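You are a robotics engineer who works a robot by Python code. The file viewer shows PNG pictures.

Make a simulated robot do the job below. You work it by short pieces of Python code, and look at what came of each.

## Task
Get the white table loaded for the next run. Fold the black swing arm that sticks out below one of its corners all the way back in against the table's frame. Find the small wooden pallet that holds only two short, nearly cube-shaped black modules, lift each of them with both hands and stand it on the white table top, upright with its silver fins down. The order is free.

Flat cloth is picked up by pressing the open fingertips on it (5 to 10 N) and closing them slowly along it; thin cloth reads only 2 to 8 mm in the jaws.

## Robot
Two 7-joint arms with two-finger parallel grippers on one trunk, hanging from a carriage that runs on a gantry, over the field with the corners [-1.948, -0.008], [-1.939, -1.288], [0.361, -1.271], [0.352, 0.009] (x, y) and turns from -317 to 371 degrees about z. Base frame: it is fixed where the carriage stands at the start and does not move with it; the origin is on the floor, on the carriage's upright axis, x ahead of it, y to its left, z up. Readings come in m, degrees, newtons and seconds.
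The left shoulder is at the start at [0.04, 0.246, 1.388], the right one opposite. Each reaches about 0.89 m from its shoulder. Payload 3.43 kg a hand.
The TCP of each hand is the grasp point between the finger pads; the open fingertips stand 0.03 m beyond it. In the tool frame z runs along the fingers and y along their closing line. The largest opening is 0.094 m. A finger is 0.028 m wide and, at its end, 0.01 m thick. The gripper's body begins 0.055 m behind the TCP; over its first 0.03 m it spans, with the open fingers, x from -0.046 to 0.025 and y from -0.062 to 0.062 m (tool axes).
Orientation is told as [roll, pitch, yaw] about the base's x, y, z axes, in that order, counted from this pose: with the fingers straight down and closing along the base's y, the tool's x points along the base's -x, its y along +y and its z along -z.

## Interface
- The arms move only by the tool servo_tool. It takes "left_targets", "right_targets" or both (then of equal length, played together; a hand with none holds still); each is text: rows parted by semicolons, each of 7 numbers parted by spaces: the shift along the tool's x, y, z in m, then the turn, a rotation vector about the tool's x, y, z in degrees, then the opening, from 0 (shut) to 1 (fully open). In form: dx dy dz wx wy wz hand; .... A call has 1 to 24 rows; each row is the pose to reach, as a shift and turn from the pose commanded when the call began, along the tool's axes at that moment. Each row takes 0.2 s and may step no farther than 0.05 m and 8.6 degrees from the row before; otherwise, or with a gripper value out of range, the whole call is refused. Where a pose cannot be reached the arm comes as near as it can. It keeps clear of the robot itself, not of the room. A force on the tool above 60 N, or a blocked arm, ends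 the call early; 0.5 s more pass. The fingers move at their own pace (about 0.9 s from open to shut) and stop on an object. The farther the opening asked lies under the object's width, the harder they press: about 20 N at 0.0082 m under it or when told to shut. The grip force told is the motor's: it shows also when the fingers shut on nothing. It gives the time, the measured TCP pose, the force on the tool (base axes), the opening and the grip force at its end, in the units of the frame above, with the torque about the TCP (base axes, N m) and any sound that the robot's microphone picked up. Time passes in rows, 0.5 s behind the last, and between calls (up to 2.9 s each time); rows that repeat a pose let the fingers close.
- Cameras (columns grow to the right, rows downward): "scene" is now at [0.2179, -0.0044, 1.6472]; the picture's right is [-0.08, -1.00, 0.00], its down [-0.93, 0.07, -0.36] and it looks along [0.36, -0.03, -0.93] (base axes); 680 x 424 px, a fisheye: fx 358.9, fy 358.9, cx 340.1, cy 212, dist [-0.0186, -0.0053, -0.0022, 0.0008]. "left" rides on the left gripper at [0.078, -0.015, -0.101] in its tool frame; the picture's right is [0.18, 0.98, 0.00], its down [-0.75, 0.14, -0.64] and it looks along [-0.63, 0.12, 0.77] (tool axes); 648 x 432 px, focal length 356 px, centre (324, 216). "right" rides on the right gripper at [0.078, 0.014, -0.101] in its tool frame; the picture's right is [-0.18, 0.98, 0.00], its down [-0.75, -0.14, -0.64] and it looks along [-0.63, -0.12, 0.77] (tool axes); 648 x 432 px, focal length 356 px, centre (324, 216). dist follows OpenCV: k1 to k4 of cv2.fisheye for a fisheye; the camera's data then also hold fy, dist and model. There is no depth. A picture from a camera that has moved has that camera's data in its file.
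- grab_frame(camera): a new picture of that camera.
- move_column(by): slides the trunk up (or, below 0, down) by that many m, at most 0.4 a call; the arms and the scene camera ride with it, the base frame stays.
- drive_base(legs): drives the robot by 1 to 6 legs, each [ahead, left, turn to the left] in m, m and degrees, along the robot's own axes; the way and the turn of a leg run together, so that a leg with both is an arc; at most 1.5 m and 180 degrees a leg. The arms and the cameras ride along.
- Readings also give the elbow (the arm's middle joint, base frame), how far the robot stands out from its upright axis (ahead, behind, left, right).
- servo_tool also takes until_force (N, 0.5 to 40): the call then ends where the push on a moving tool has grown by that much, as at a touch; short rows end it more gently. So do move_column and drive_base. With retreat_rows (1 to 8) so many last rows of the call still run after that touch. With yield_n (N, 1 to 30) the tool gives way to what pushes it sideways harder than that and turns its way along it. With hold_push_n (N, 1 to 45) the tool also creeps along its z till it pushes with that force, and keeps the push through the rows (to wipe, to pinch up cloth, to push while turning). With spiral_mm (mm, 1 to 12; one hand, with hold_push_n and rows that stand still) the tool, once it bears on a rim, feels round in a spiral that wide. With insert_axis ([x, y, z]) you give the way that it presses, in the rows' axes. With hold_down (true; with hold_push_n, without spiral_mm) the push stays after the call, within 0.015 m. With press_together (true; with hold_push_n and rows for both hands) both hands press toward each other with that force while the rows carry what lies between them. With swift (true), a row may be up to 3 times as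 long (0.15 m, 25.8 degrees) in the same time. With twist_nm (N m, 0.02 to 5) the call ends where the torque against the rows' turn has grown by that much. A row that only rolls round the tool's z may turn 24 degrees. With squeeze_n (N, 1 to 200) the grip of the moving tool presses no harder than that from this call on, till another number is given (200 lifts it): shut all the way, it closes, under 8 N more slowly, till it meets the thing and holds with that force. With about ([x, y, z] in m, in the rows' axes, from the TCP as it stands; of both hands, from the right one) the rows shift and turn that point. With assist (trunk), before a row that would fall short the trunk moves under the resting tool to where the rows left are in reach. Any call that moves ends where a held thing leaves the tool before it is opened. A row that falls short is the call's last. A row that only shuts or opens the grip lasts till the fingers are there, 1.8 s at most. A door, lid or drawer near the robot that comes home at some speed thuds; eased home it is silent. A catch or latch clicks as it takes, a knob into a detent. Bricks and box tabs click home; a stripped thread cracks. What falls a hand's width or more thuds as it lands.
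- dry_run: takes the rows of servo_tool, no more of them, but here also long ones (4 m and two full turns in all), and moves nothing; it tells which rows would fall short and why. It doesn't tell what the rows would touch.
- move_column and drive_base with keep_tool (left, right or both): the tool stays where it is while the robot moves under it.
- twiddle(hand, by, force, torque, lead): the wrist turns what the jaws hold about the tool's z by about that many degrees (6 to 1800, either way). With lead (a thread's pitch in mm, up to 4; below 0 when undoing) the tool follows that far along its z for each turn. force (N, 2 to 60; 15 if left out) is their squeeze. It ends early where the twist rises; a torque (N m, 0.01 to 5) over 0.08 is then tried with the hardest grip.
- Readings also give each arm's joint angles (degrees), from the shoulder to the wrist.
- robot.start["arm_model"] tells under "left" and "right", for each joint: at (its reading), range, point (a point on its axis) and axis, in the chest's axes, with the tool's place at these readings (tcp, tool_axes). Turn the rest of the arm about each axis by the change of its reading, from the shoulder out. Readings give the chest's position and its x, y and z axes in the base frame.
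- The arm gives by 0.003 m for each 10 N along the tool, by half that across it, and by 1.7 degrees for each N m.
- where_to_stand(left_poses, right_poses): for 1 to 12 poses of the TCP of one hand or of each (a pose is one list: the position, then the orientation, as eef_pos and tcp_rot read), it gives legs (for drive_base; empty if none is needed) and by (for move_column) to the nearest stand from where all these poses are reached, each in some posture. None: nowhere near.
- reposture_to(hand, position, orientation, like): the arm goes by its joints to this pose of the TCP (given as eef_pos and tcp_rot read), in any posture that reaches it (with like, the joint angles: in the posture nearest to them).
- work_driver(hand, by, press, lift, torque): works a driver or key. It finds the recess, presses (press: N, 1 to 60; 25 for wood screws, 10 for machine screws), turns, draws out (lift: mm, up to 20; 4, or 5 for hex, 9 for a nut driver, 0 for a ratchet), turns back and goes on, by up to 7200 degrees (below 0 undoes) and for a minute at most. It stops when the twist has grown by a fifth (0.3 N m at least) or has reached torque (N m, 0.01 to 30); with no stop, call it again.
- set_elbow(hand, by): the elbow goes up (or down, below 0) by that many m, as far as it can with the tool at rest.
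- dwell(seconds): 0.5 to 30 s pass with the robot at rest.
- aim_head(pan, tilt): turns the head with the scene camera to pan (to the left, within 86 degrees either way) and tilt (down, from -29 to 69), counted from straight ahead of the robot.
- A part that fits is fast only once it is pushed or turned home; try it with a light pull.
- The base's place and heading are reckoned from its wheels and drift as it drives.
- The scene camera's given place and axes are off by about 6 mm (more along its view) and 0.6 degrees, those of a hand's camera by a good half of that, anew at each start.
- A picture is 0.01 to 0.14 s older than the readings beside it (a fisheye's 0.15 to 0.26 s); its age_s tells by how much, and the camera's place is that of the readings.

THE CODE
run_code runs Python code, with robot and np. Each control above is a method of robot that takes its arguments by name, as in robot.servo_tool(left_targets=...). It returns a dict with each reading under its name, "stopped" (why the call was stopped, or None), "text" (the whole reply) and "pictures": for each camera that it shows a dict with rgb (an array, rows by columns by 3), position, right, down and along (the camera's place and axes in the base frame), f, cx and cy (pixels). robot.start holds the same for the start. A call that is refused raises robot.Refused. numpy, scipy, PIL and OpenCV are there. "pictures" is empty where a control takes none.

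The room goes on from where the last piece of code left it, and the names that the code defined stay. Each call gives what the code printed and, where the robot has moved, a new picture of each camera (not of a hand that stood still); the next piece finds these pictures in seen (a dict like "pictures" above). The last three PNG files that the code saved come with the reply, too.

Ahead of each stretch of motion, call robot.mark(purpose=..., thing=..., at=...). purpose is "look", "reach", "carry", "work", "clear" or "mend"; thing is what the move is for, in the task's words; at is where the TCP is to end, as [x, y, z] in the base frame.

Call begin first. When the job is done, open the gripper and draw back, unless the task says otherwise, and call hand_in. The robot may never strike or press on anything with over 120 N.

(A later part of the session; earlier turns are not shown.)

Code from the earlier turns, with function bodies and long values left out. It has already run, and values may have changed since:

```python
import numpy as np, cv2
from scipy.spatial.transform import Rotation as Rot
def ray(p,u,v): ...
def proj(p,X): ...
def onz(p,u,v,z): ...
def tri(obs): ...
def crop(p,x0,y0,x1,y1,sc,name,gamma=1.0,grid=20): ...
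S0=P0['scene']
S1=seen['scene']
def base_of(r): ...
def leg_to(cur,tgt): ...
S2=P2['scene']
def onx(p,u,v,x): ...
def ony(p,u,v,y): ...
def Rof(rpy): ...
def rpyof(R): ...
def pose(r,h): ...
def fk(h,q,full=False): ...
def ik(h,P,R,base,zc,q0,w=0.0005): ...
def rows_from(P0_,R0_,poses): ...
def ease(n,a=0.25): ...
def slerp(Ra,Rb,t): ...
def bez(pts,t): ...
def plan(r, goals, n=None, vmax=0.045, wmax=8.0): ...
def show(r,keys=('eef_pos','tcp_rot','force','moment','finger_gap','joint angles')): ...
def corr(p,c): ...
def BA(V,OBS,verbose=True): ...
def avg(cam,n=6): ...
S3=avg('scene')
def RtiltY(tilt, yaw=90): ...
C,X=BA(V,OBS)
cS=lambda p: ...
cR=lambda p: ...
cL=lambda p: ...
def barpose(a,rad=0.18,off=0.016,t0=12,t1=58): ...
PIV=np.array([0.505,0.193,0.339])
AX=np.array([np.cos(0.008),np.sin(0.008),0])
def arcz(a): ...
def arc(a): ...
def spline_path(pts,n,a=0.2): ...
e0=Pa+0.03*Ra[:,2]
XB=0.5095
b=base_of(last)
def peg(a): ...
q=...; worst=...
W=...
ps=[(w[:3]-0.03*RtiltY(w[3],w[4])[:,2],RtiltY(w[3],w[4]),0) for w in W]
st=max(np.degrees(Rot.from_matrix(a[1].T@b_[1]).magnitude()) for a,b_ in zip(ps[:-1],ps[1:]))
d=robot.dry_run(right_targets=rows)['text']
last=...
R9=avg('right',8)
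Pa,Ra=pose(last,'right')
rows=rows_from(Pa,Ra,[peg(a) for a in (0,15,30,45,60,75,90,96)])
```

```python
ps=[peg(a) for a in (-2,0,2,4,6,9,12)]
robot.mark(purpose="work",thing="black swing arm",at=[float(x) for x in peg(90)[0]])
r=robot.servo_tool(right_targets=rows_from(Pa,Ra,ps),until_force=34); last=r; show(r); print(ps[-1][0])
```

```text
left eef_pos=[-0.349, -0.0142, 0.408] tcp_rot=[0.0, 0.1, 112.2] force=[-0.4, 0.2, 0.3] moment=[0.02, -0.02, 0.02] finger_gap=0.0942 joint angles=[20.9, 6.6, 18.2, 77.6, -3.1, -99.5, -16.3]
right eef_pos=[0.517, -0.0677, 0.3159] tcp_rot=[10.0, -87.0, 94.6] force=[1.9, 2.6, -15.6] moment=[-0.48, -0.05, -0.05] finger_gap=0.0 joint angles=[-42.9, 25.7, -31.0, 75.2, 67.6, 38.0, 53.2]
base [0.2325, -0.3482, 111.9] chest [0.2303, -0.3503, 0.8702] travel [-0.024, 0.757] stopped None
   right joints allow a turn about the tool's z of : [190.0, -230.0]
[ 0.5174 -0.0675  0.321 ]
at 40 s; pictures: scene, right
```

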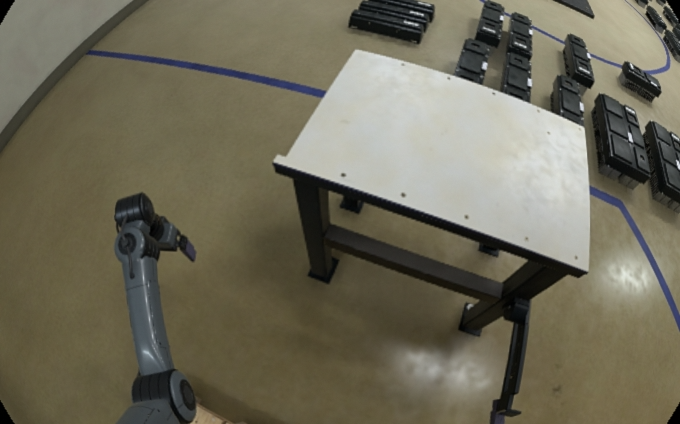

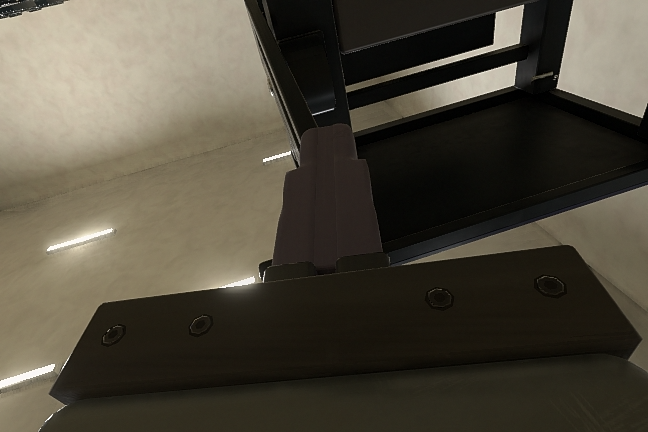

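```python
Pc,Rc,_=peg(12)
ps=[peg(12+62*t) for t in ease(16)]
r=robot.servo_tool(right_targets=rows_from(Pc,Rc,ps)); last=r; show(r); print(ps[-1][0])
```

```text
left eef_pos=[-0.3487, -0.0163, 0.4051] tcp_rot=[0.0, 0.2, 112.2] force=[0.0, -0.3, 0.1] moment=[0.01, -0.02, -0.03] finger_gap=0.0942 joint angles=[20.9, 6.6, 18.2, 77.7, -3.1, -99.5, -16.3]
right eef_pos=[0.515, 0.0435, 0.5261] tcp_rot=[15.5, -87.5, 89.6] force=[0.5, -7.3, -8.3] moment=[-0.17, 0.05, -0.05] finger_gap=0.0 joint angles=[-61.5, 59.9, -21.6, 124.2, 70.6, 9.4, 41.1]
base [0.2325, -0.3482, 111.9] chest [0.2304, -0.3532, 0.8697] travel [-0.024, 0.757] stopped None
   right joints allow a turn about the tool's z of : [130.0, -210.0]
[0.5165 0.0506 0.5277]
at 43 s; pictures: scene, right, left
```

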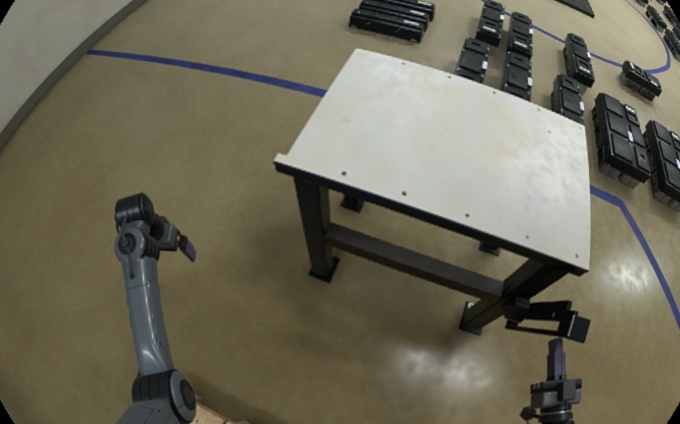

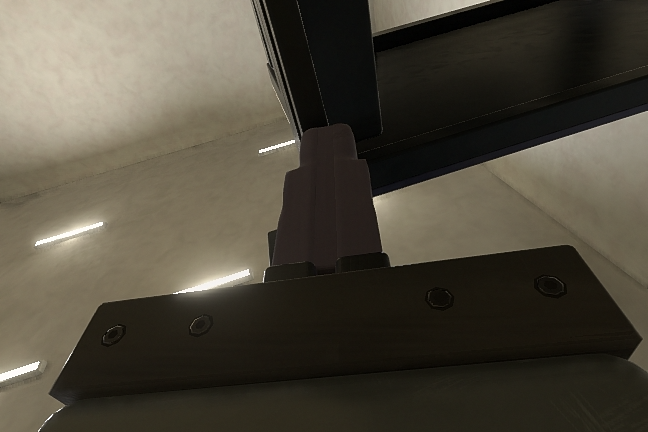

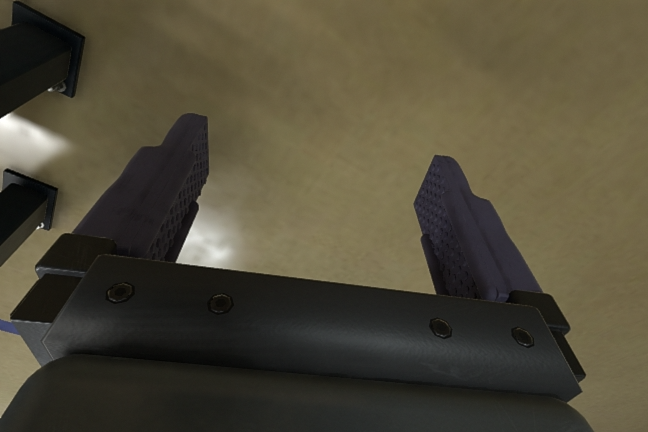

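```python
Pc,Rc,_=peg(74)
ps=[peg(a) for a in np.arange(76,103,2)]
r=robot.servo_tool(right_targets=rows_from(Pc,Rc,ps),until_force=18); last=r; show(r)
def ang_of(r):
    P,R=pose(r,'right'); c=P+0.03*R[:,2]-0.014*R[:,0]-PIV
    return np.degrees(np.arctan2(c[2],-c[1])+np.arcsin(0.053/np.hypot(c[1],c[2])))
print(ang_of(r))
S10=avg('scene',6); crop(S10,480,230,640,380,6,'a.png',0.45,10)
for a in (80,85,90,95,100): print(a,proj(cS(S10),PIV+Rot.from_rotvec(-AX*np.radians(a)).apply(X['hook']-PIV)))
```

```text
left eef_pos=[-0.3487, -0.0197, 0.4055] tcp_rot=[0.1, 0.3, 112.2] force=[-0.8, -0.3, -0.2] moment=[-0.03, 0.02, 0.0] finger_gap=0.0942 joint angles=[20.9, 6.6, 18.2, 77.6, -3.1, -99.5, -16.3]
right eef_pos=[0.5157, 0.0993, 0.5521] tcp_rot=[12.9, -88.1, 92.2] force=[-0.4, -12.6, -3.0] moment=[0.09, 0.02, 0.03] finger_gap=0.0 joint angles=[-60.2, 66.0, -14.7, 125.4, 68.2, 1.0, 44.5]
base [0.2325, -0.3481, 111.9] chest [0.2323, -0.3533, 0.8699] travel [-0.023, 0.758] stopped stopped in row 10 (right hand): the force on the tool changed by as much as was asked; the commanded pose now lies on the row's line, as far along as the tool got
   right joints allow a turn about the tool's z of : [130.0, -220.0]
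   heard : click
   stopped in row 10 (right hand) : the force on the tool changed by as much as was asked; the commanded pose now lies on the row's line, as far along as the tool got
87.15865404488065
80 [594.9263 300.2008]
85 [596.844  288.8067]
90 [597.9934 277.8489]
95 [598.4036 267.4917]
100 [598.1221 257.8717]
at 47 s; pictures: scene, right, a.png
```

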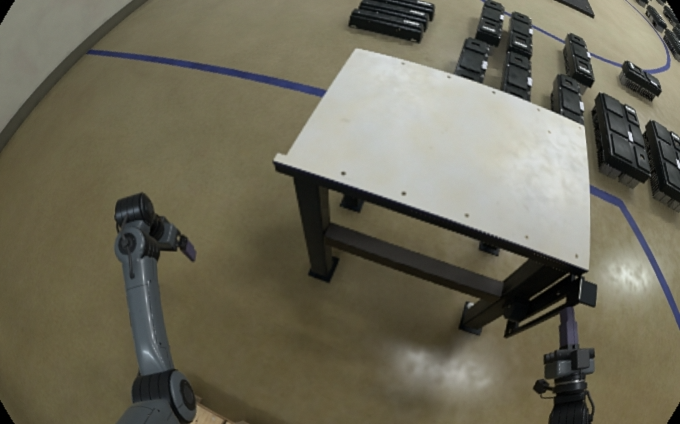

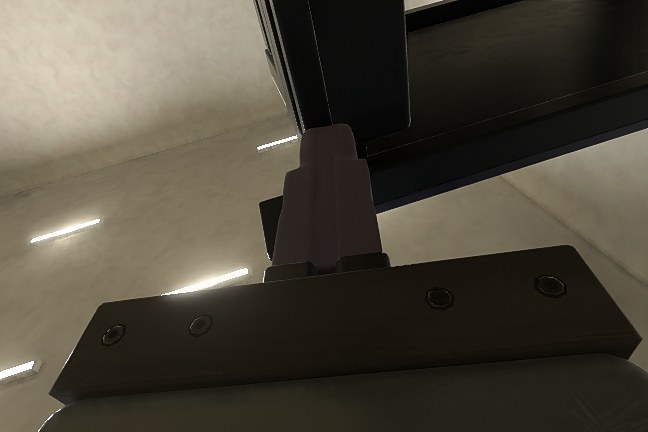

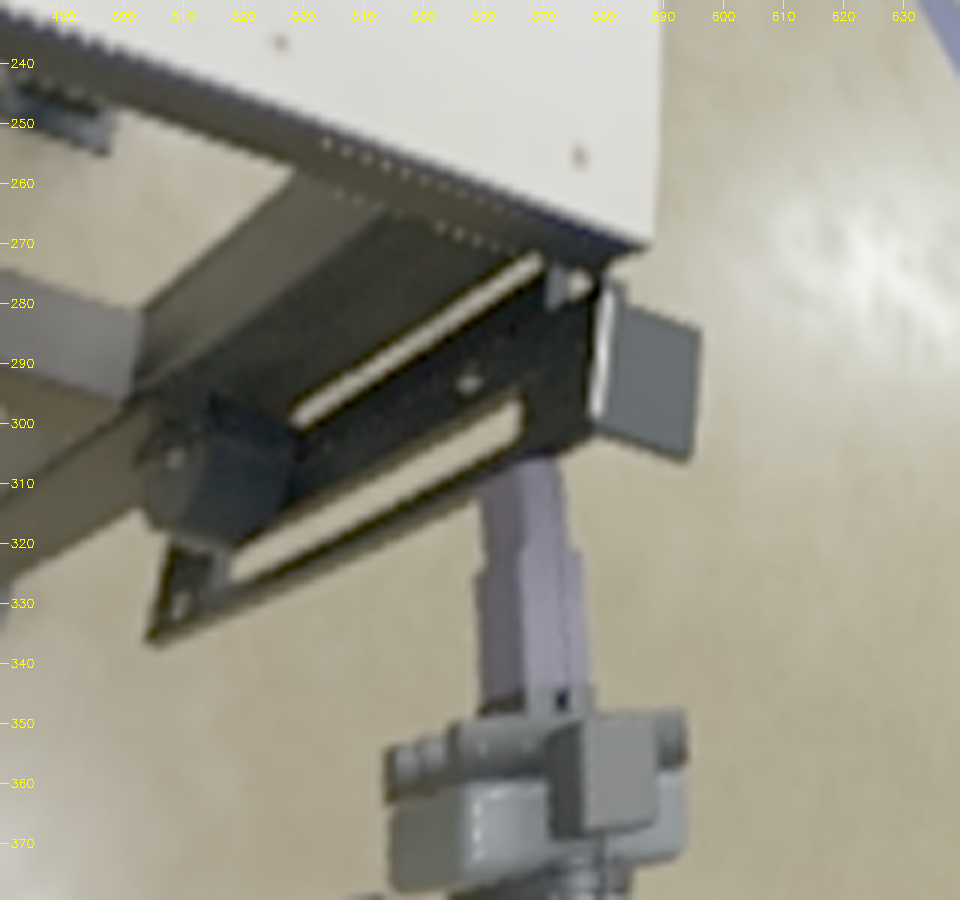

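```python
m1=[((460.2,378.2),(407,295)),((496,377.8),(421.5,262)),((493.5,407.7),(448.5,273.3)),((457.3,408.6),(436,306.7))]
m2=[((523.7,396),(450,242)),((547.2,398),(462.7,219.7))]
for a,b_ in m1+m2:
    print(tri([(cS(S0),*a),(cS(S1),*b_)]),onz(cS(S0),*a,0.27),onz(cS(S1),*b_,0.27))
print('pallet',tri([(cS(S0),421,322),(cS(S1),340,313),(cS(S2),344,401),(cS(S3),346,403)]))
print(onz(cS(S0),572,295,0.14),onz(cS(S2),204,395,0.14))
crop(S2,190,385,360,424,7,'a.png',0.6,10)
def gripR(side,yaw,dip,camup=True):
    # side +1: left hand (stands on robot's left, points to the right)
    h=np.radians(yaw); f=np.array([np.cos(h),np.sin(h),0]); l=np.array([-np.sin(h),np.cos(h),0]); d=np.radians(dip)
    z=-side*l*np.cos(d)-np.array([0,0,1])*np.sin(d)
    x=-side*l*np.sin(d)+np.array([0,0,1])*np.cos(d)
    if not camup: x=-x
    return np.array([x,np.cross(z,x),z]).T
rng=np.random.default_rng(0)
for dip in (20,35,50):
  for ahead in (0.2,0.3):
    for camup in (True,False):
        R=gripR(1,0,dip,camup); P=np.array([ahead,0.07,0.235])-0.03*R[:,2]
        q,e,ea=ik('left',P,R,[0,0,0],0.85,np.array([10,15,0,40,0,-30,0.]))
        print(dip,ahead,camup,q.round(0),round(e,4),round(ea,1))
```

```text
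(array([ 0.0068, -0.4559,  0.2782]), [0.0014, 0.0014]) [ 0.0044 -0.4578  0.27  ] [ 0.0069 -0.4592  0.27  ]
(array([-0.023 , -0.6079,  0.28  ]), [0.0001, 0.0001]) [-0.0248 -0.6122  0.27  ] [-0.0244 -0.6119  0.27  ]
(array([-0.131 , -0.5627,  0.3409]), [0.0008, 0.0008]) [-0.1503 -0.5925  0.27  ] [-0.1468 -0.5904  0.27  ]
(array([-0.1244, -0.4442,  0.2481]), [0.0005, 0.0005]) [-0.1195 -0.437   0.27  ] [-0.1193 -0.4385  0.27  ]
(array([-0.1137, -0.6923,  0.3526]), [0.0003, 0.0003]) [-0.1343 -0.7363  0.27  ] [-0.1322 -0.7322  0.27  ]
(array([-0.1761, -0.8544,  0.2712]), [0.0005, 0.0005]) [-0.176  -0.8554  0.27  ] [-0.1767 -0.8548  0.27  ]
pallet (array([ 0.2564, -0.3493,  0.1361]), [0.0023, 0.0038, 0.0015, 0.0032])
[ 0.2568 -1.1502  0.14  ] [-0.3366 -0.3558  0.14  ]
20 0.2 True [  17.  -20.  111.   46.  -81. -112.   83.] 0.049 0.6
20 0.2 False [-11.  29. -28.  76. -61.  17. -23.] 0.0 0.0
20 0.3 True [  25.  -20.  107.   46.  -79. -112.   90.] 0.0171 0.1
20 0.3 False [  4.  21. -22.  58. -73.  12. -27.] 0.0 0.0
35 0.2 True [-22.   6.   7.  86. -81. -26. 151.] 0.0001 0.0
35 0.2 False [-16.  32. -28.  92. -53.  -2. -12.] 0.0 0.0
35 0.3 True [ 13. -20.  70.  52. -81. -87. 108.] 0.0449 1.7
35 0.3 False [ -2.  26. -24.  78. -63.  -4. -12.] 0.0 0.0
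50 0.2 True [-26.  -3.  10.  97. -79. -48. 151.] 0.0002 0.0
50 0.2 False [-17.  33. -30. 102. -49. -24.  -6.] 0.0 0.0
50 0.3 True [-10.  -1.   9.  85. -81. -50. 156.] 0.0002 0.0
50 0.3 False [ -3.  26. -27.  89. -60. -24.  -3.] 0.0 0.0
at 47 s; pictures: a.png
```

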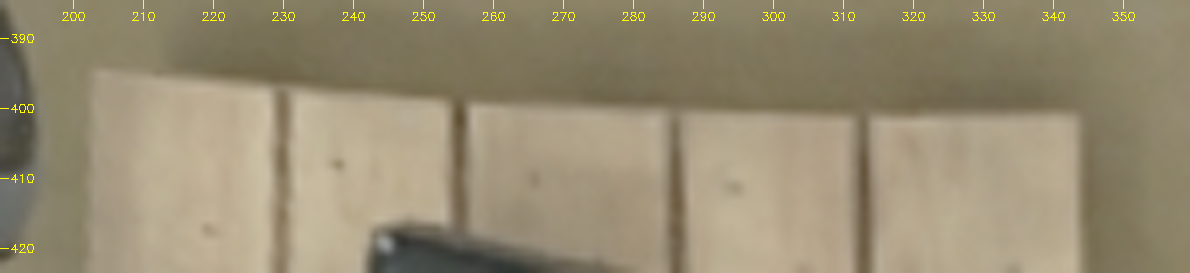

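```python
print(tri([(cS(S0),457.3,408.6),(cS(S1),436,306.7),(cS(S2),244.3,419.3)]))
b=base_of(last)
def loc(b,p): return Rot.from_euler('z',b[2],degrees=True).apply(p)+[b[0],b[1],0]
Pl,Rl=pose(last,'left'); Rh=gripR(1,b[2],0,False)
ps=[(loc(b,[0.2,0.1,0.3]),Rh,0)]+[(loc(b,[0.02,0.0,z]),Rh,0) for z in np.arange(0.27,0.76,0.04)]
print(np.arange(0.27,0.76,0.04))
print(robot.dry_run(left_targets=rows_from(Pl,Rl,ps))['text'])
Pr,Rr=pose(last,'right')
goals={'left':(loc(b,[0.29,0.19,0.46]),gripR(1,b[2],20,False),0.9),'right':(loc(b,[0.29,-0.19,0.46]),gripR(-1,b[2],20,False),0.9,[Pr+[0.02,-0.15,0]])}
print(goals['right'][0])
kw=plan(last,goals); print(len(kw['left_targets'].split(';')))
print(robot.dry_run(**kw)['text'])
```

```text
(array([-0.1158, -0.4331,  0.2855]), [0.0009, 0.0011, 0.0003])
[0.27 0.31 0.35 0.39 0.43 0.47 0.51 0.55 0.59 0.63 0.67 0.71 0.75]
left hand would fall short: row 1, 2, 3, 4, 5, 6, 7, 8, 9, 10, 11, 12, 13, 14 (row 1: the arm would meet the robot's body; short by 0.328 m and 85.0 degrees; the last pose is in reach with the trunk moved by 0.15 m; with assist the robot looks for a place from which the rows are in reach)
[ 0.3006 -0.0082  0.46  ]
17
left hand would fall short: row 8, 9, 10, 11, 12, 13, 14, 15, 16, 17 (row 8: the arm would meet the robot's body; short by 0.01 m and 3.0 degrees; another posture of the arm reaches the last pose; with assist the robot looks for a place from which the rows are in reach)
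at 47 s; pictures: scene
```

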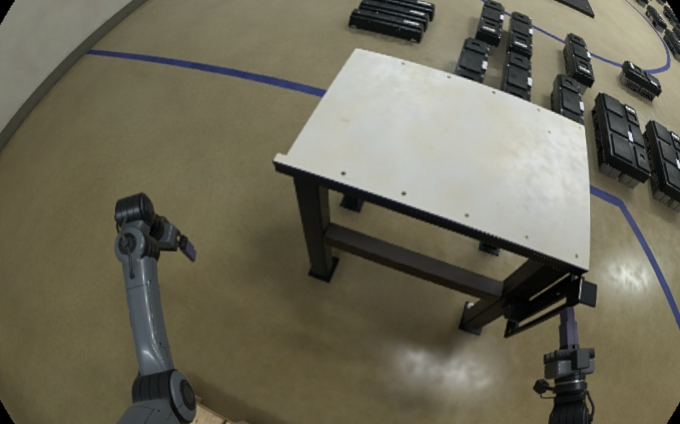

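```python
Rh=gripR(-1,b[2],5,False)
zs=np.arange(0.27,0.76,0.04)
ps=[(Pr+[0,-0.08,0],Rr,0),(loc(b,[0.29,-0.19,0.46]),gripR(-1,b[2],20,False),0),(loc(b,[0.2,-0.1,0.3]),Rh,0)]+[(loc(b,[0.02,0.0,z]),Rh,0) for z in zs]
print(robot.dry_run(right_targets=rows_from(Pr,Rr,ps))['text'])
for goal in ([0.30,0.19,0.42],[0.33,0.19,0.42],[0.33,0.16,0.40]):
  for pw in (1,0.6,0.4):
    G=loc(b,goal); RG=gripR(1,b[2],20,False)
    ps=[(Pl+(G-Pl)*t**(1/pw),slerp(Rl,RG,t),0.9) for t in ease(17)]
    print(goal,pw,robot.dry_run(left_targets=rows_from(Pl,Rl,ps))['text'][:170])
```

```text
right hand would fall short: row 12, 13, 14, 15, 16 (row 12: joint 4 at its end (1 is at the shoulder); short by 0.008 m and 0.0 degrees; the last pose is in reach with the trunk moved by 0.2 m; with assist the robot looks for a place from which the rows are in reach)
[0.3, 0.19, 0.42] 1 left hand would fall short: row 9, 10, 11, 12, 13, 14, 15, 16, 17 (row 9: the arm would meet the robot's body; short by 0.019 m and 6.0 degrees; another posture of the ar
[0.3, 0.19, 0.42] 0.6 left hand would fall short: row 10, 11, 12, 13, 14, 15, 16, 17 (row 10: the arm would meet the robot's body; short by 0.023 m and 7.0 degrees; another posture of the arm 
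[0.3, 0.19, 0.42] 0.4 left hand would fall short: row 11, 12, 13, 14, 15, 16, 17 (row 11: the arm would meet the robot's body; short by 0.027 m and 7.0 degrees; another posture of the arm reac
[0.33, 0.19, 0.42] 1 left hand would fall short: row 9, 10, 11, 12, 13, 14, 15, 16, 17 (row 9: the arm would meet the robot's body; short by 0.011 m and 4.0 degrees; another posture of the ar
[0.33, 0.19, 0.42] 0.6 left hand would fall short: row 10, 11, 12, 13, 14, 15, 16, 17 (row 10: the arm would meet the robot's body; short by 0.022 m and 7.0 degrees; another posture of the arm 
[0.33, 0.19, 0.42] 0.4 left hand would fall short: row 11, 12, 13, 14, 15, 16, 17 (row 11: joint 6 at its end (1 is at the shoulder); short by 0.018 m and 5.0 degrees; another posture of the ar
[0.33, 0.16, 0.4] 1 left hand would fall short: row 9, 10, 11, 12, 13, 14, 15, 16, 17 (row 9: the arm would meet the robot's body; short by 0.007 m and 2.0 degrees; another posture of the ar
[0.33, 0.16, 0.4] 0.6 left hand would fall short: row 10, 11, 12, 13, 14, 15, 16, 17 (row 10: the arm would meet the robot's body; short by 0.016 m and 5.0 degrees; another posture of the arm 
[0.33, 0.16, 0.4] 0.4 left hand would fall short: row 11, 12, 13, 14, 15, 16, 17 (row 11: the arm would meet the robot's body; short by 0.019 m and 5.0 degrees; another posture of the arm reac
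at 47 s; pictures: scene
```

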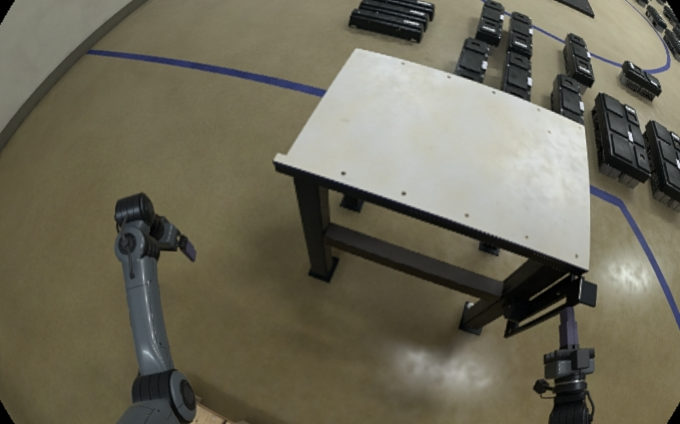

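```python
def ss(x): x=np.clip(x,0,1); return x
GL=loc(b,[0.29,0.19,0.42]); GR=loc(b,[0.29,-0.19,0.42])
N=20
psR=[(bez([Pr,Pr+[0.02,-0.16,0],GR],t),slerp(Rr,gripR(-1,b[2],20,False),ss((t-0.12)/0.88)),0 if t<0.15 else 0.9) for t in ease(N)]
opts=[]
for t1,t2 in ((0.5,0.3),(0.45,0.4),(0.6,0.2)):
  for out in (0,0.1):
    psL=[(bez([Pl,loc(b,[0.42,0.33+out,0.42]),GL],t),RtiltY(70*ss(t/t1),b[2]-90*ss((t-t2)/(1-t2))),0.9) for t in ease(N)]
    st=max(np.degrees(Rot.from_matrix(a[1].T@b_[1]).magnitude()) for a,b_ in zip(psL[:-1],psL[1:]))
    kw=dict(left_targets=rows_from(Pl,Rl,psL),right_targets=rows_from(Pr+[0,0.009,0],Rr,psR))
    d=robot.dry_run(**kw)['text']; print(t1,t2,out,round(st,1),d[:200]); opts.append(kw)
print(np.abs(RtiltY(70,b[2]-90)-gripR(1,b[2],20,False)).max())
```

```text
0.5 0.3 0 11.6 every row is in reach
0.5 0.3 0.1 11.6 every row is in reach
0.45 0.4 0 11.1 every row is in reach
0.45 0.4 0.1 11.1 every row is in reach
0.6 0.2 0 9.9 every row is in reach
0.6 0.2 0.1 9.9 every row is in reach
2.220446049250313e-16
at 47 s; pictures: scene
```

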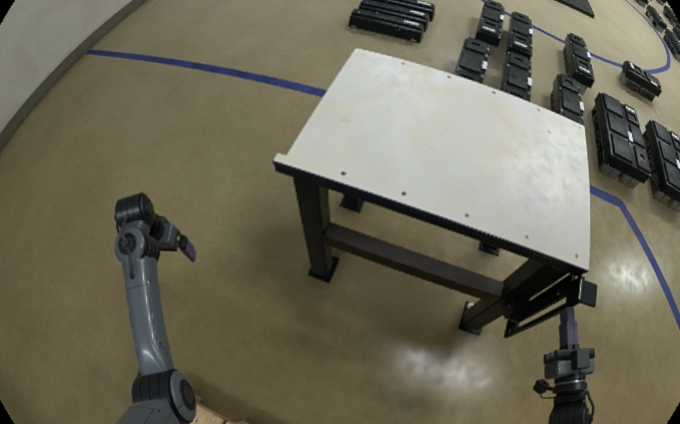

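```python
GL=loc(b,[0.29,0.18,0.46]); GR=loc(b,[0.29,-0.18,0.46])
fl=lambda t:(bez([Pl,loc(b,[0.42,0.33,0.44]),GL],t),RtiltY(70*ss(t/0.6),b[2]-90*ss((t-0.2)/0.8)),0.9)
tt=np.linspace(0,1,200); Rs=[fl(t)[1] for t in tt]
cum=np.r_[0,np.cumsum([Rot.from_matrix(a.T@c).magnitude() for a,c in zip(Rs[:-1],Rs[1:])])]
N=20
psL=[fl(t) for t in np.interp(ease(N,0.2),cum/cum[-1],tt)]
psR=[(bez([Pr+[0,0.009,0],Pr+[0.02,-0.16,0],GR],t),slerp(Rr,gripR(-1,b[2],20,False),ss((t-0.12)/0.88)),0 if t<0.15 else 0.9) for t in ease(N)]
st=max(np.degrees(Rot.from_matrix(a[1].T@b_[1]).magnitude()) for a,b_ in zip(psL[:-1],psL[1:])); print(st)
kw=dict(left_targets=rows_from(Pl,Rl,psL),right_targets=rows_from(Pr+[0,0.009,0],Rr,psR))
d=robot.dry_run(**kw)['text']; print(d)
if d.startswith('every row') and st<8.5:
    robot.mark(purpose="clear",thing="black swing arm",at=[float(x) for x in GR])
    r=robot.servo_tool(**kw); last=r; show(r)
    S11=avg('scene',6); crop(S11,480,230,640,380,6,'a.png',0.45,10)
    for a in (80,85,87,90): print(a,proj(cS(S11),PIV+Rot.from_rotvec(-AX*np.radians(a)).apply(X['hook']-PIV)))
    print(proj(cS(S11),X['tnr']))
```

```text
7.759432535282224
every row is in reach
left eef_pos=[-0.0436, -0.1406, 0.459] tcp_rot=[1.1, -70.2, 20.6] force=[0.4, 0.2, -1.5] moment=[0.0, 0.02, 0.02] finger_gap=0.0851 joint angles=[-8.8, 53.3, -19.5, 107.9, -58.2, 25.2, 11.3]
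right eef_pos=[0.2912, -0.0123, 0.4586] tcp_rot=[-0.2, -69.7, -158.2] force=[0.1, -0.4, 0.2] moment=[-0.01, 0.0, -0.03] finger_gap=0.0841 joint angles=[-3.0, 64.7, -35.4, 110.8, -40.8, 29.9, 17.8]
base [0.2325, -0.3482, 111.9] chest [0.231, -0.35, 0.871] travel [-0.023, 0.758] stopped None
   left joints allow a turn about the tool's z of : [190.0, -160.0]
   right joints allow a turn about the tool's z of : [160.0, -190.0]
80 [594.1735 302.5874]
85 [596.1175 291.1794]
87 [596.6787 286.7269]
90 [597.2924 280.2017]
[588.0394 271.9017]
at 54 s; pictures: scene, right, left, a.png
```

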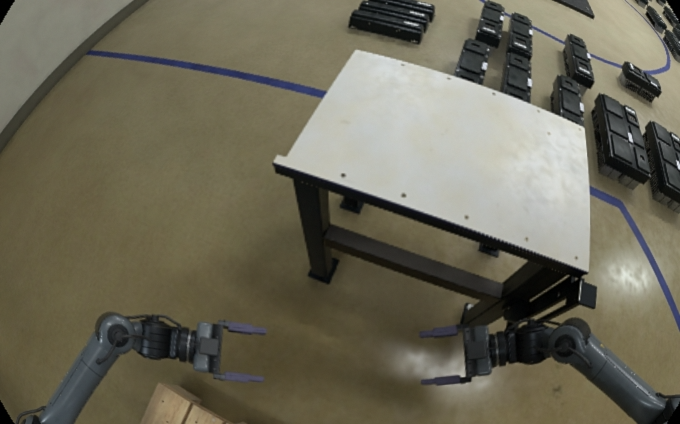

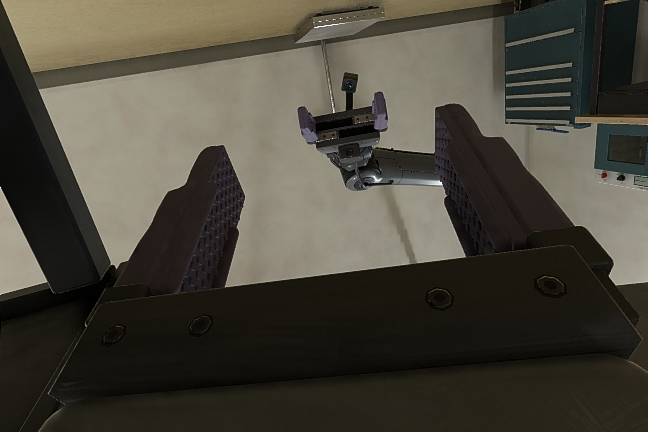

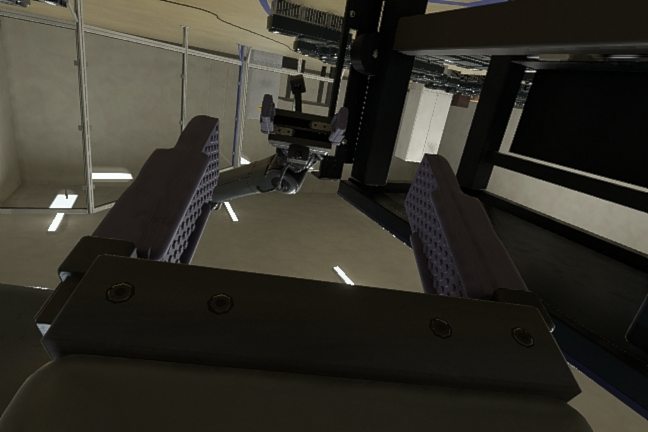

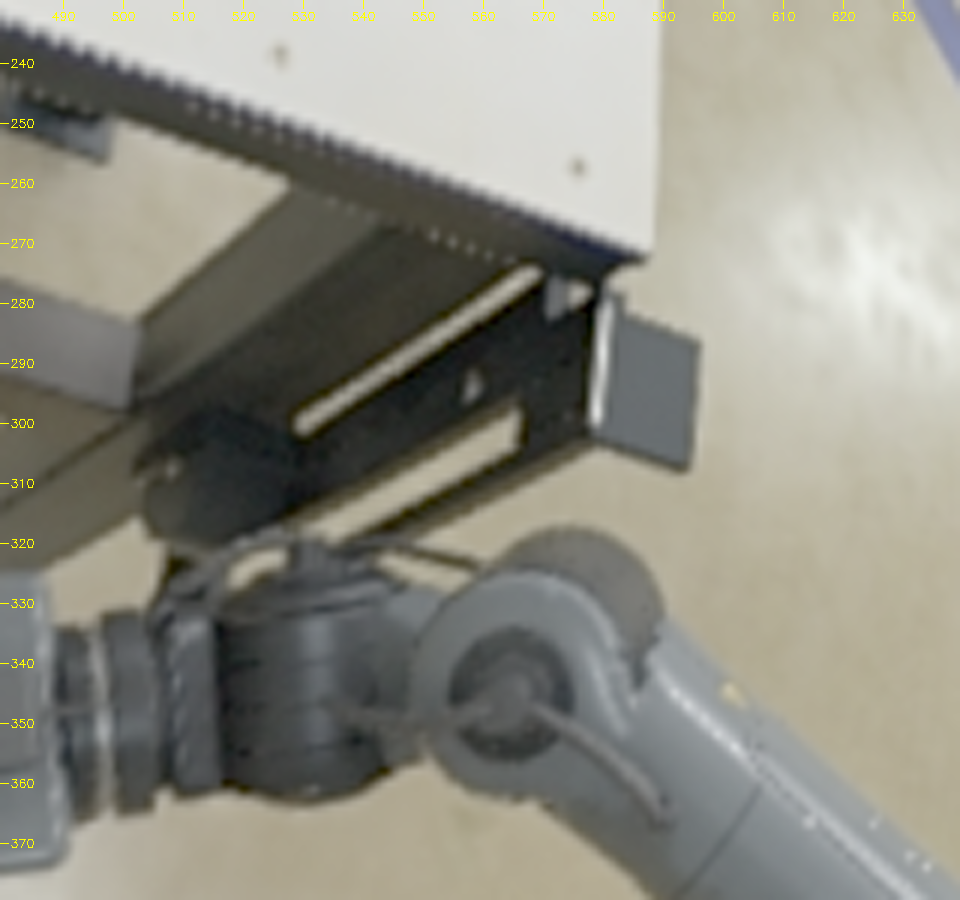

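```python
L11=avg('left',4); crop(L11,290,0,420,220,5,'b.png',0.4,20)
robot.mark(purpose="reach",thing="first short black module",at=[0.11,-0.553,0.46])
r=robot.aim_head(pan=0,tilt=69)
r=robot.drive_base(legs=[leg_to(base_of(r),[-0.122,-0.805,79.3])]); last=r; show(r)
S12=avg('scene',6); crop(S12,260,250,420,424,6,'a.png',0.55,10)
```

```text
left eef_pos=[-0.246, -0.4806, 0.4582] tcp_rot=[1.3, -70.1, -12.7] force=[-0.1, 0.0, 0.2] moment=[-0.02, -0.01, -0.02] finger_gap=0.0851 joint angles=[-8.8, 53.2, -19.5, 108.0, -58.2, 25.1, 11.4]
right eef_pos=[0.1043, -0.5547, 0.4592] tcp_rot=[-0.3, -69.6, 169.1] force=[-0.2, -0.1, -0.1] moment=[0.02, 0.01, 0.0] finger_gap=0.0841 joint angles=[-2.5, 64.6, -35.6, 110.6, -41.4, 30.0, 17.6]
base [-0.1323, -0.8034, 79.0] chest [-0.1292, -0.8045, 0.8715] travel [-0.024, 0.757] stopped None
at 59 s; pictures: scene, right, left, b.png, a.png
```

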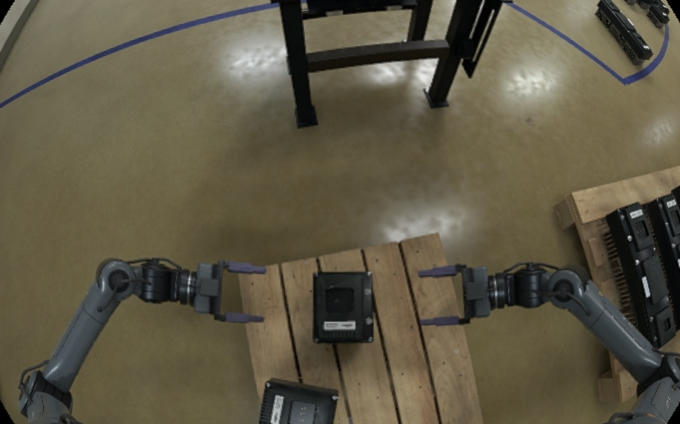

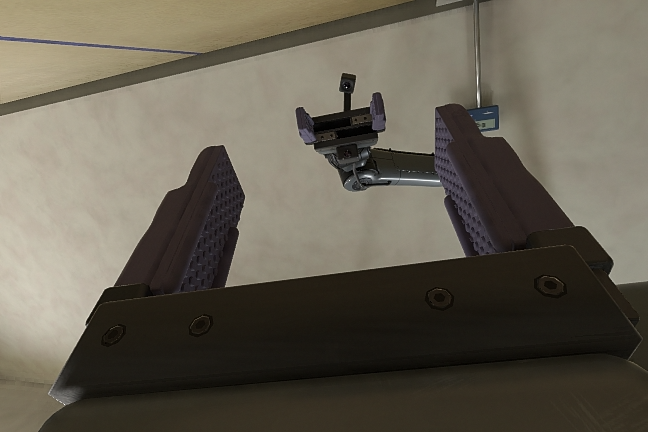

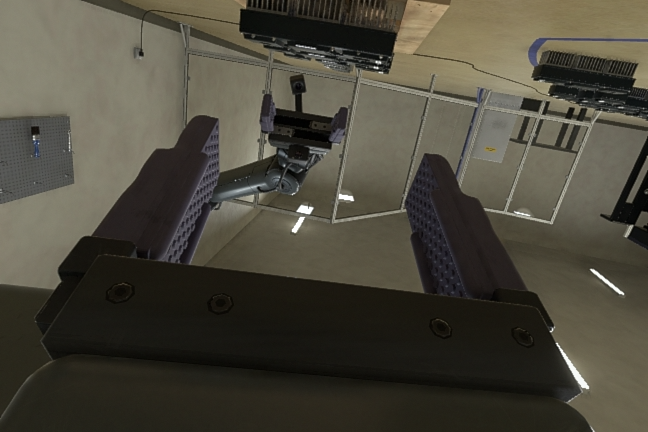

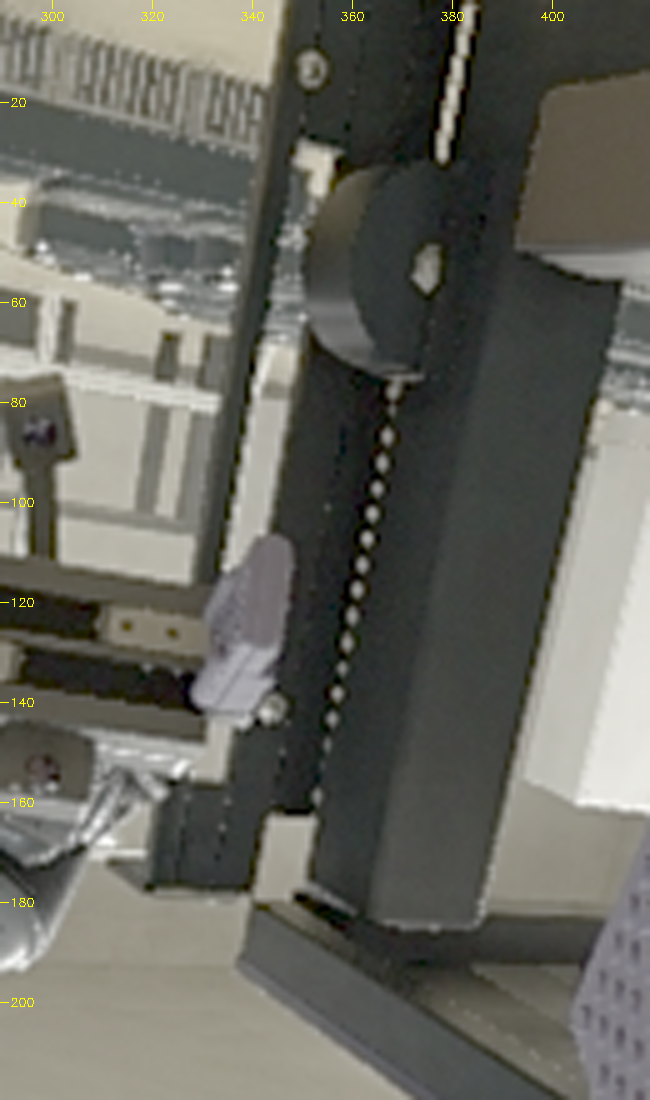

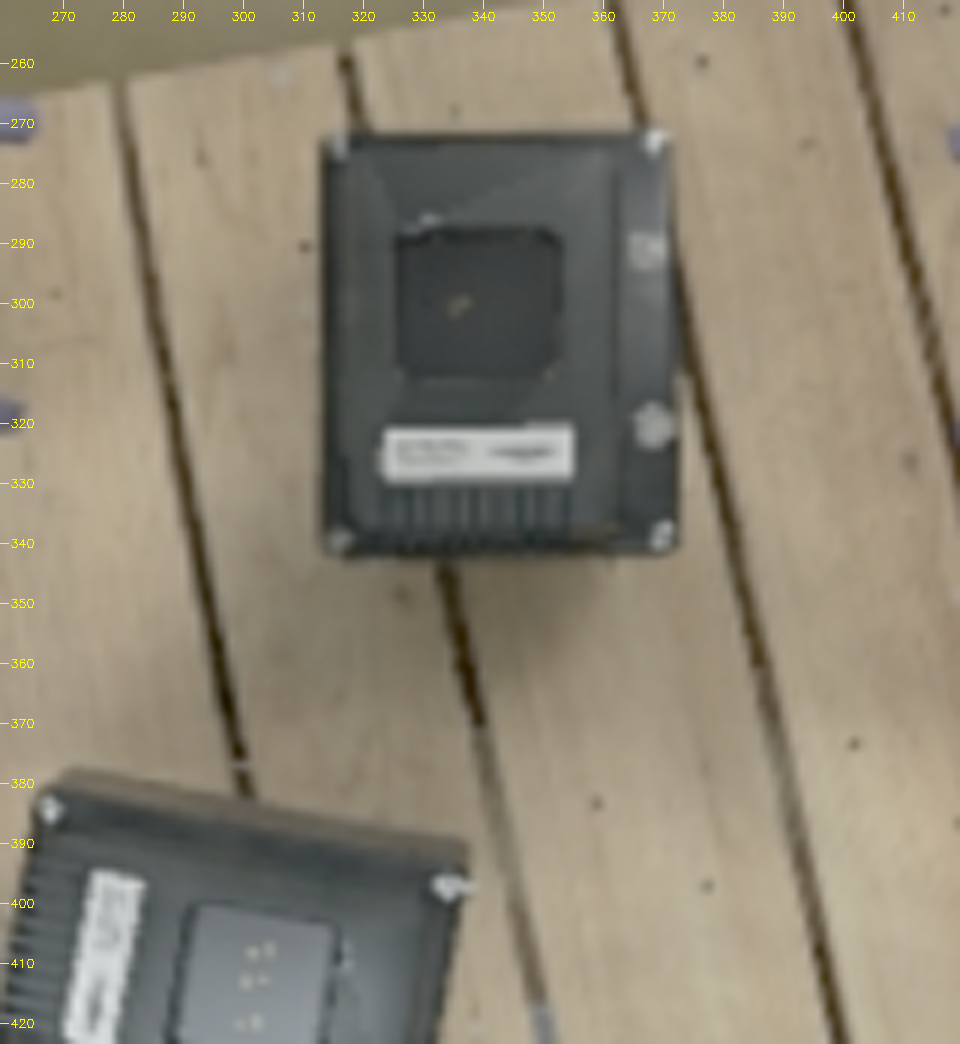

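```python
b12=[(368.7,272.7),(369.7,338.7),(316,339.3),(316,273.5)]
for (a,b_),c in zip(m1,b12):
    print(tri([(cS(S0),*a),(cS(S1),*b_),(cS(S12),*c)]))
print(tri([(cS(S0),*m2[0][0]),(cS(S1),*m2[0][1]),(cS(S12),334,397)]))
print('check',proj(cS(S12),[0.2564,-0.3493,0.1361]),proj(cS(S12),X['foot1']),proj(cS(S12),X['foot2']),proj(cS(S12),X['spot']))
cs=np.array([onz(cS(S12),u,v,0.275) for u,v in [(312.5,272),(371,271),(372.8,341.5),(312.8,342.5)]]); print(cs,cs.mean(0))
print(np.linalg.norm(cs[0]-cs[1]),np.linalg.norm(cs[1]-cs[2]),np.degrees(np.arctan2(*((cs[0]+cs[1]-cs[2]-cs[3])[[1,0]]))))
for h in ('left','right'):
    P,R=pose(last,h); print(h,[proj(cS(S12),P+0.03*R[:,2]+sg*0.047*R[:,1]-0.01*R[:,0]).round(1) for sg in (1,-1)])
crop(S12,220,220,470,350,5,'a.png',0.7,10)
crop(S12,280,80,540,140,5,'b.png',0.7,10)
```

```text
(array([ 0.0085, -0.4523,  0.2901]), [0.0015, 0.0013, 0.0002])
(array([-0.0215, -0.606 ,  0.2853]), [0.0008, 0.0007, 0.0015])
(array([-0.1432, -0.584 ,  0.2892]), [0.002, 0.0012, 0.0013])
(array([-0.1143, -0.4312,  0.2921]), [0.0011, 0.0012, 0.0001])
(array([-0.1288, -0.7268,  0.2857]), [0.0017, 0.002, 0.0018])
check [438.2803 231.9239] [448.2462 104.6663] [317.807  124.1578] [527.986  119.2664]
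[[-0.1225 -0.4226  0.275 ]
 [ 0.0168 -0.4468  0.275 ]
 [-0.0136 -0.615   0.275 ]
 [-0.1518 -0.5907  0.275 ]] [-0.0678 -0.5188  0.275 ]
0.14144471922523547 0.17092862566687234 79.93583984031221
left [array([264.9, 270.5]), array([262.4, 318.9])]
right [array([419.6, 322.1]), array([418. , 273.6])]
at 59 s; pictures: a.png, b.png
```

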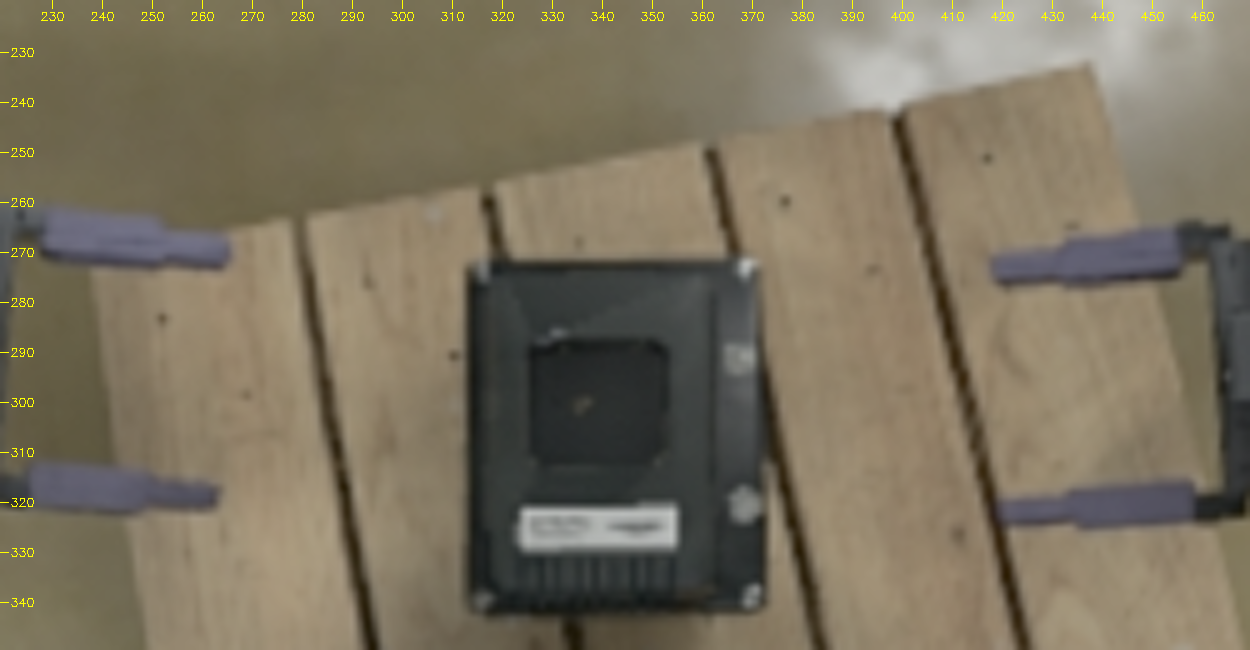

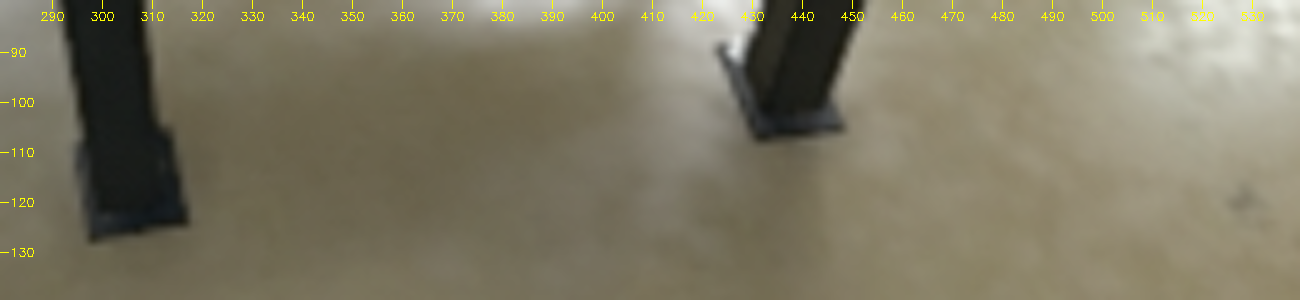

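```python
def hands_at(c,yaw,half,z,dip=20):
    out={}
    h=np.radians(yaw); l=np.array([-np.sin(h),np.cos(h),0])
    for n,sg in (('left',1),('right',-1)):
        R=gripR(sg,yaw,dip,False); out[n]=(np.array([c[0],c[1],z])+sg*half*l-0.03*R[:,2],R)
    return out
M1=np.array([-0.068,-0.5195]); Y1=79.9
Hh=hands_at(M1,Y1,0.07+0.035,0.243)
goals={h:(P,R,0.9) for h,(P,R) in Hh.items()}
kw=plan(last,goals,vmax=0.035)
d=robot.dry_run(**kw)['text']; print(d)
if d.startswith('every row'):
    robot.mark(purpose="reach",thing="first short black module",at=[float(x) for x in Hh['right'][0]])
    r=robot.servo_tool(**kw); last=r; show(r); print({h:v[0] for h,v in Hh.items()})
    R13=avg('right',5); L13=avg('left',5)
    crop(R13,0,0,648,300,2,'a.png',0.45,20); crop(L13,0,0,648,300,2,'b.png',0.45,20)
```

```text
every row is in reach
left eef_pos=[-0.198, -0.4981, 0.2554] tcp_rot=[-0.3, -70.1, -9.8] force=[1.2, -0.3, 0.0] moment=[-0.01, -0.02, -0.01] finger_gap=0.0851 joint angles=[7.5, 32.4, -44.6, 61.9, -56.0, 30.3, -16.5]
right eef_pos=[0.0642, -0.5438, 0.2529] tcp_rot=[0.1, -70.0, 169.8] force=[-0.6, -0.5, 1.0] moment=[0.01, 0.03, -0.01] finger_gap=0.0841 joint angles=[14.5, 36.3, -59.3, 61.4, -47.3, 38.7, -10.0]
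base [-0.1323, -0.8034, 79.0] chest [-0.1291, -0.8049, 0.8716] travel [-0.024, 0.757] stopped None
   left joints allow a turn about the tool's z of : [230.0, -210.0]
   right joints allow a turn about the tool's z of : [210.0, -230.0]
{'left': array([-0.1991, -0.4961,  0.2533]), 'right': array([ 0.0631, -0.5429,  0.2533])}
at 61 s; pictures: scene, right, left, a.png, b.png
```

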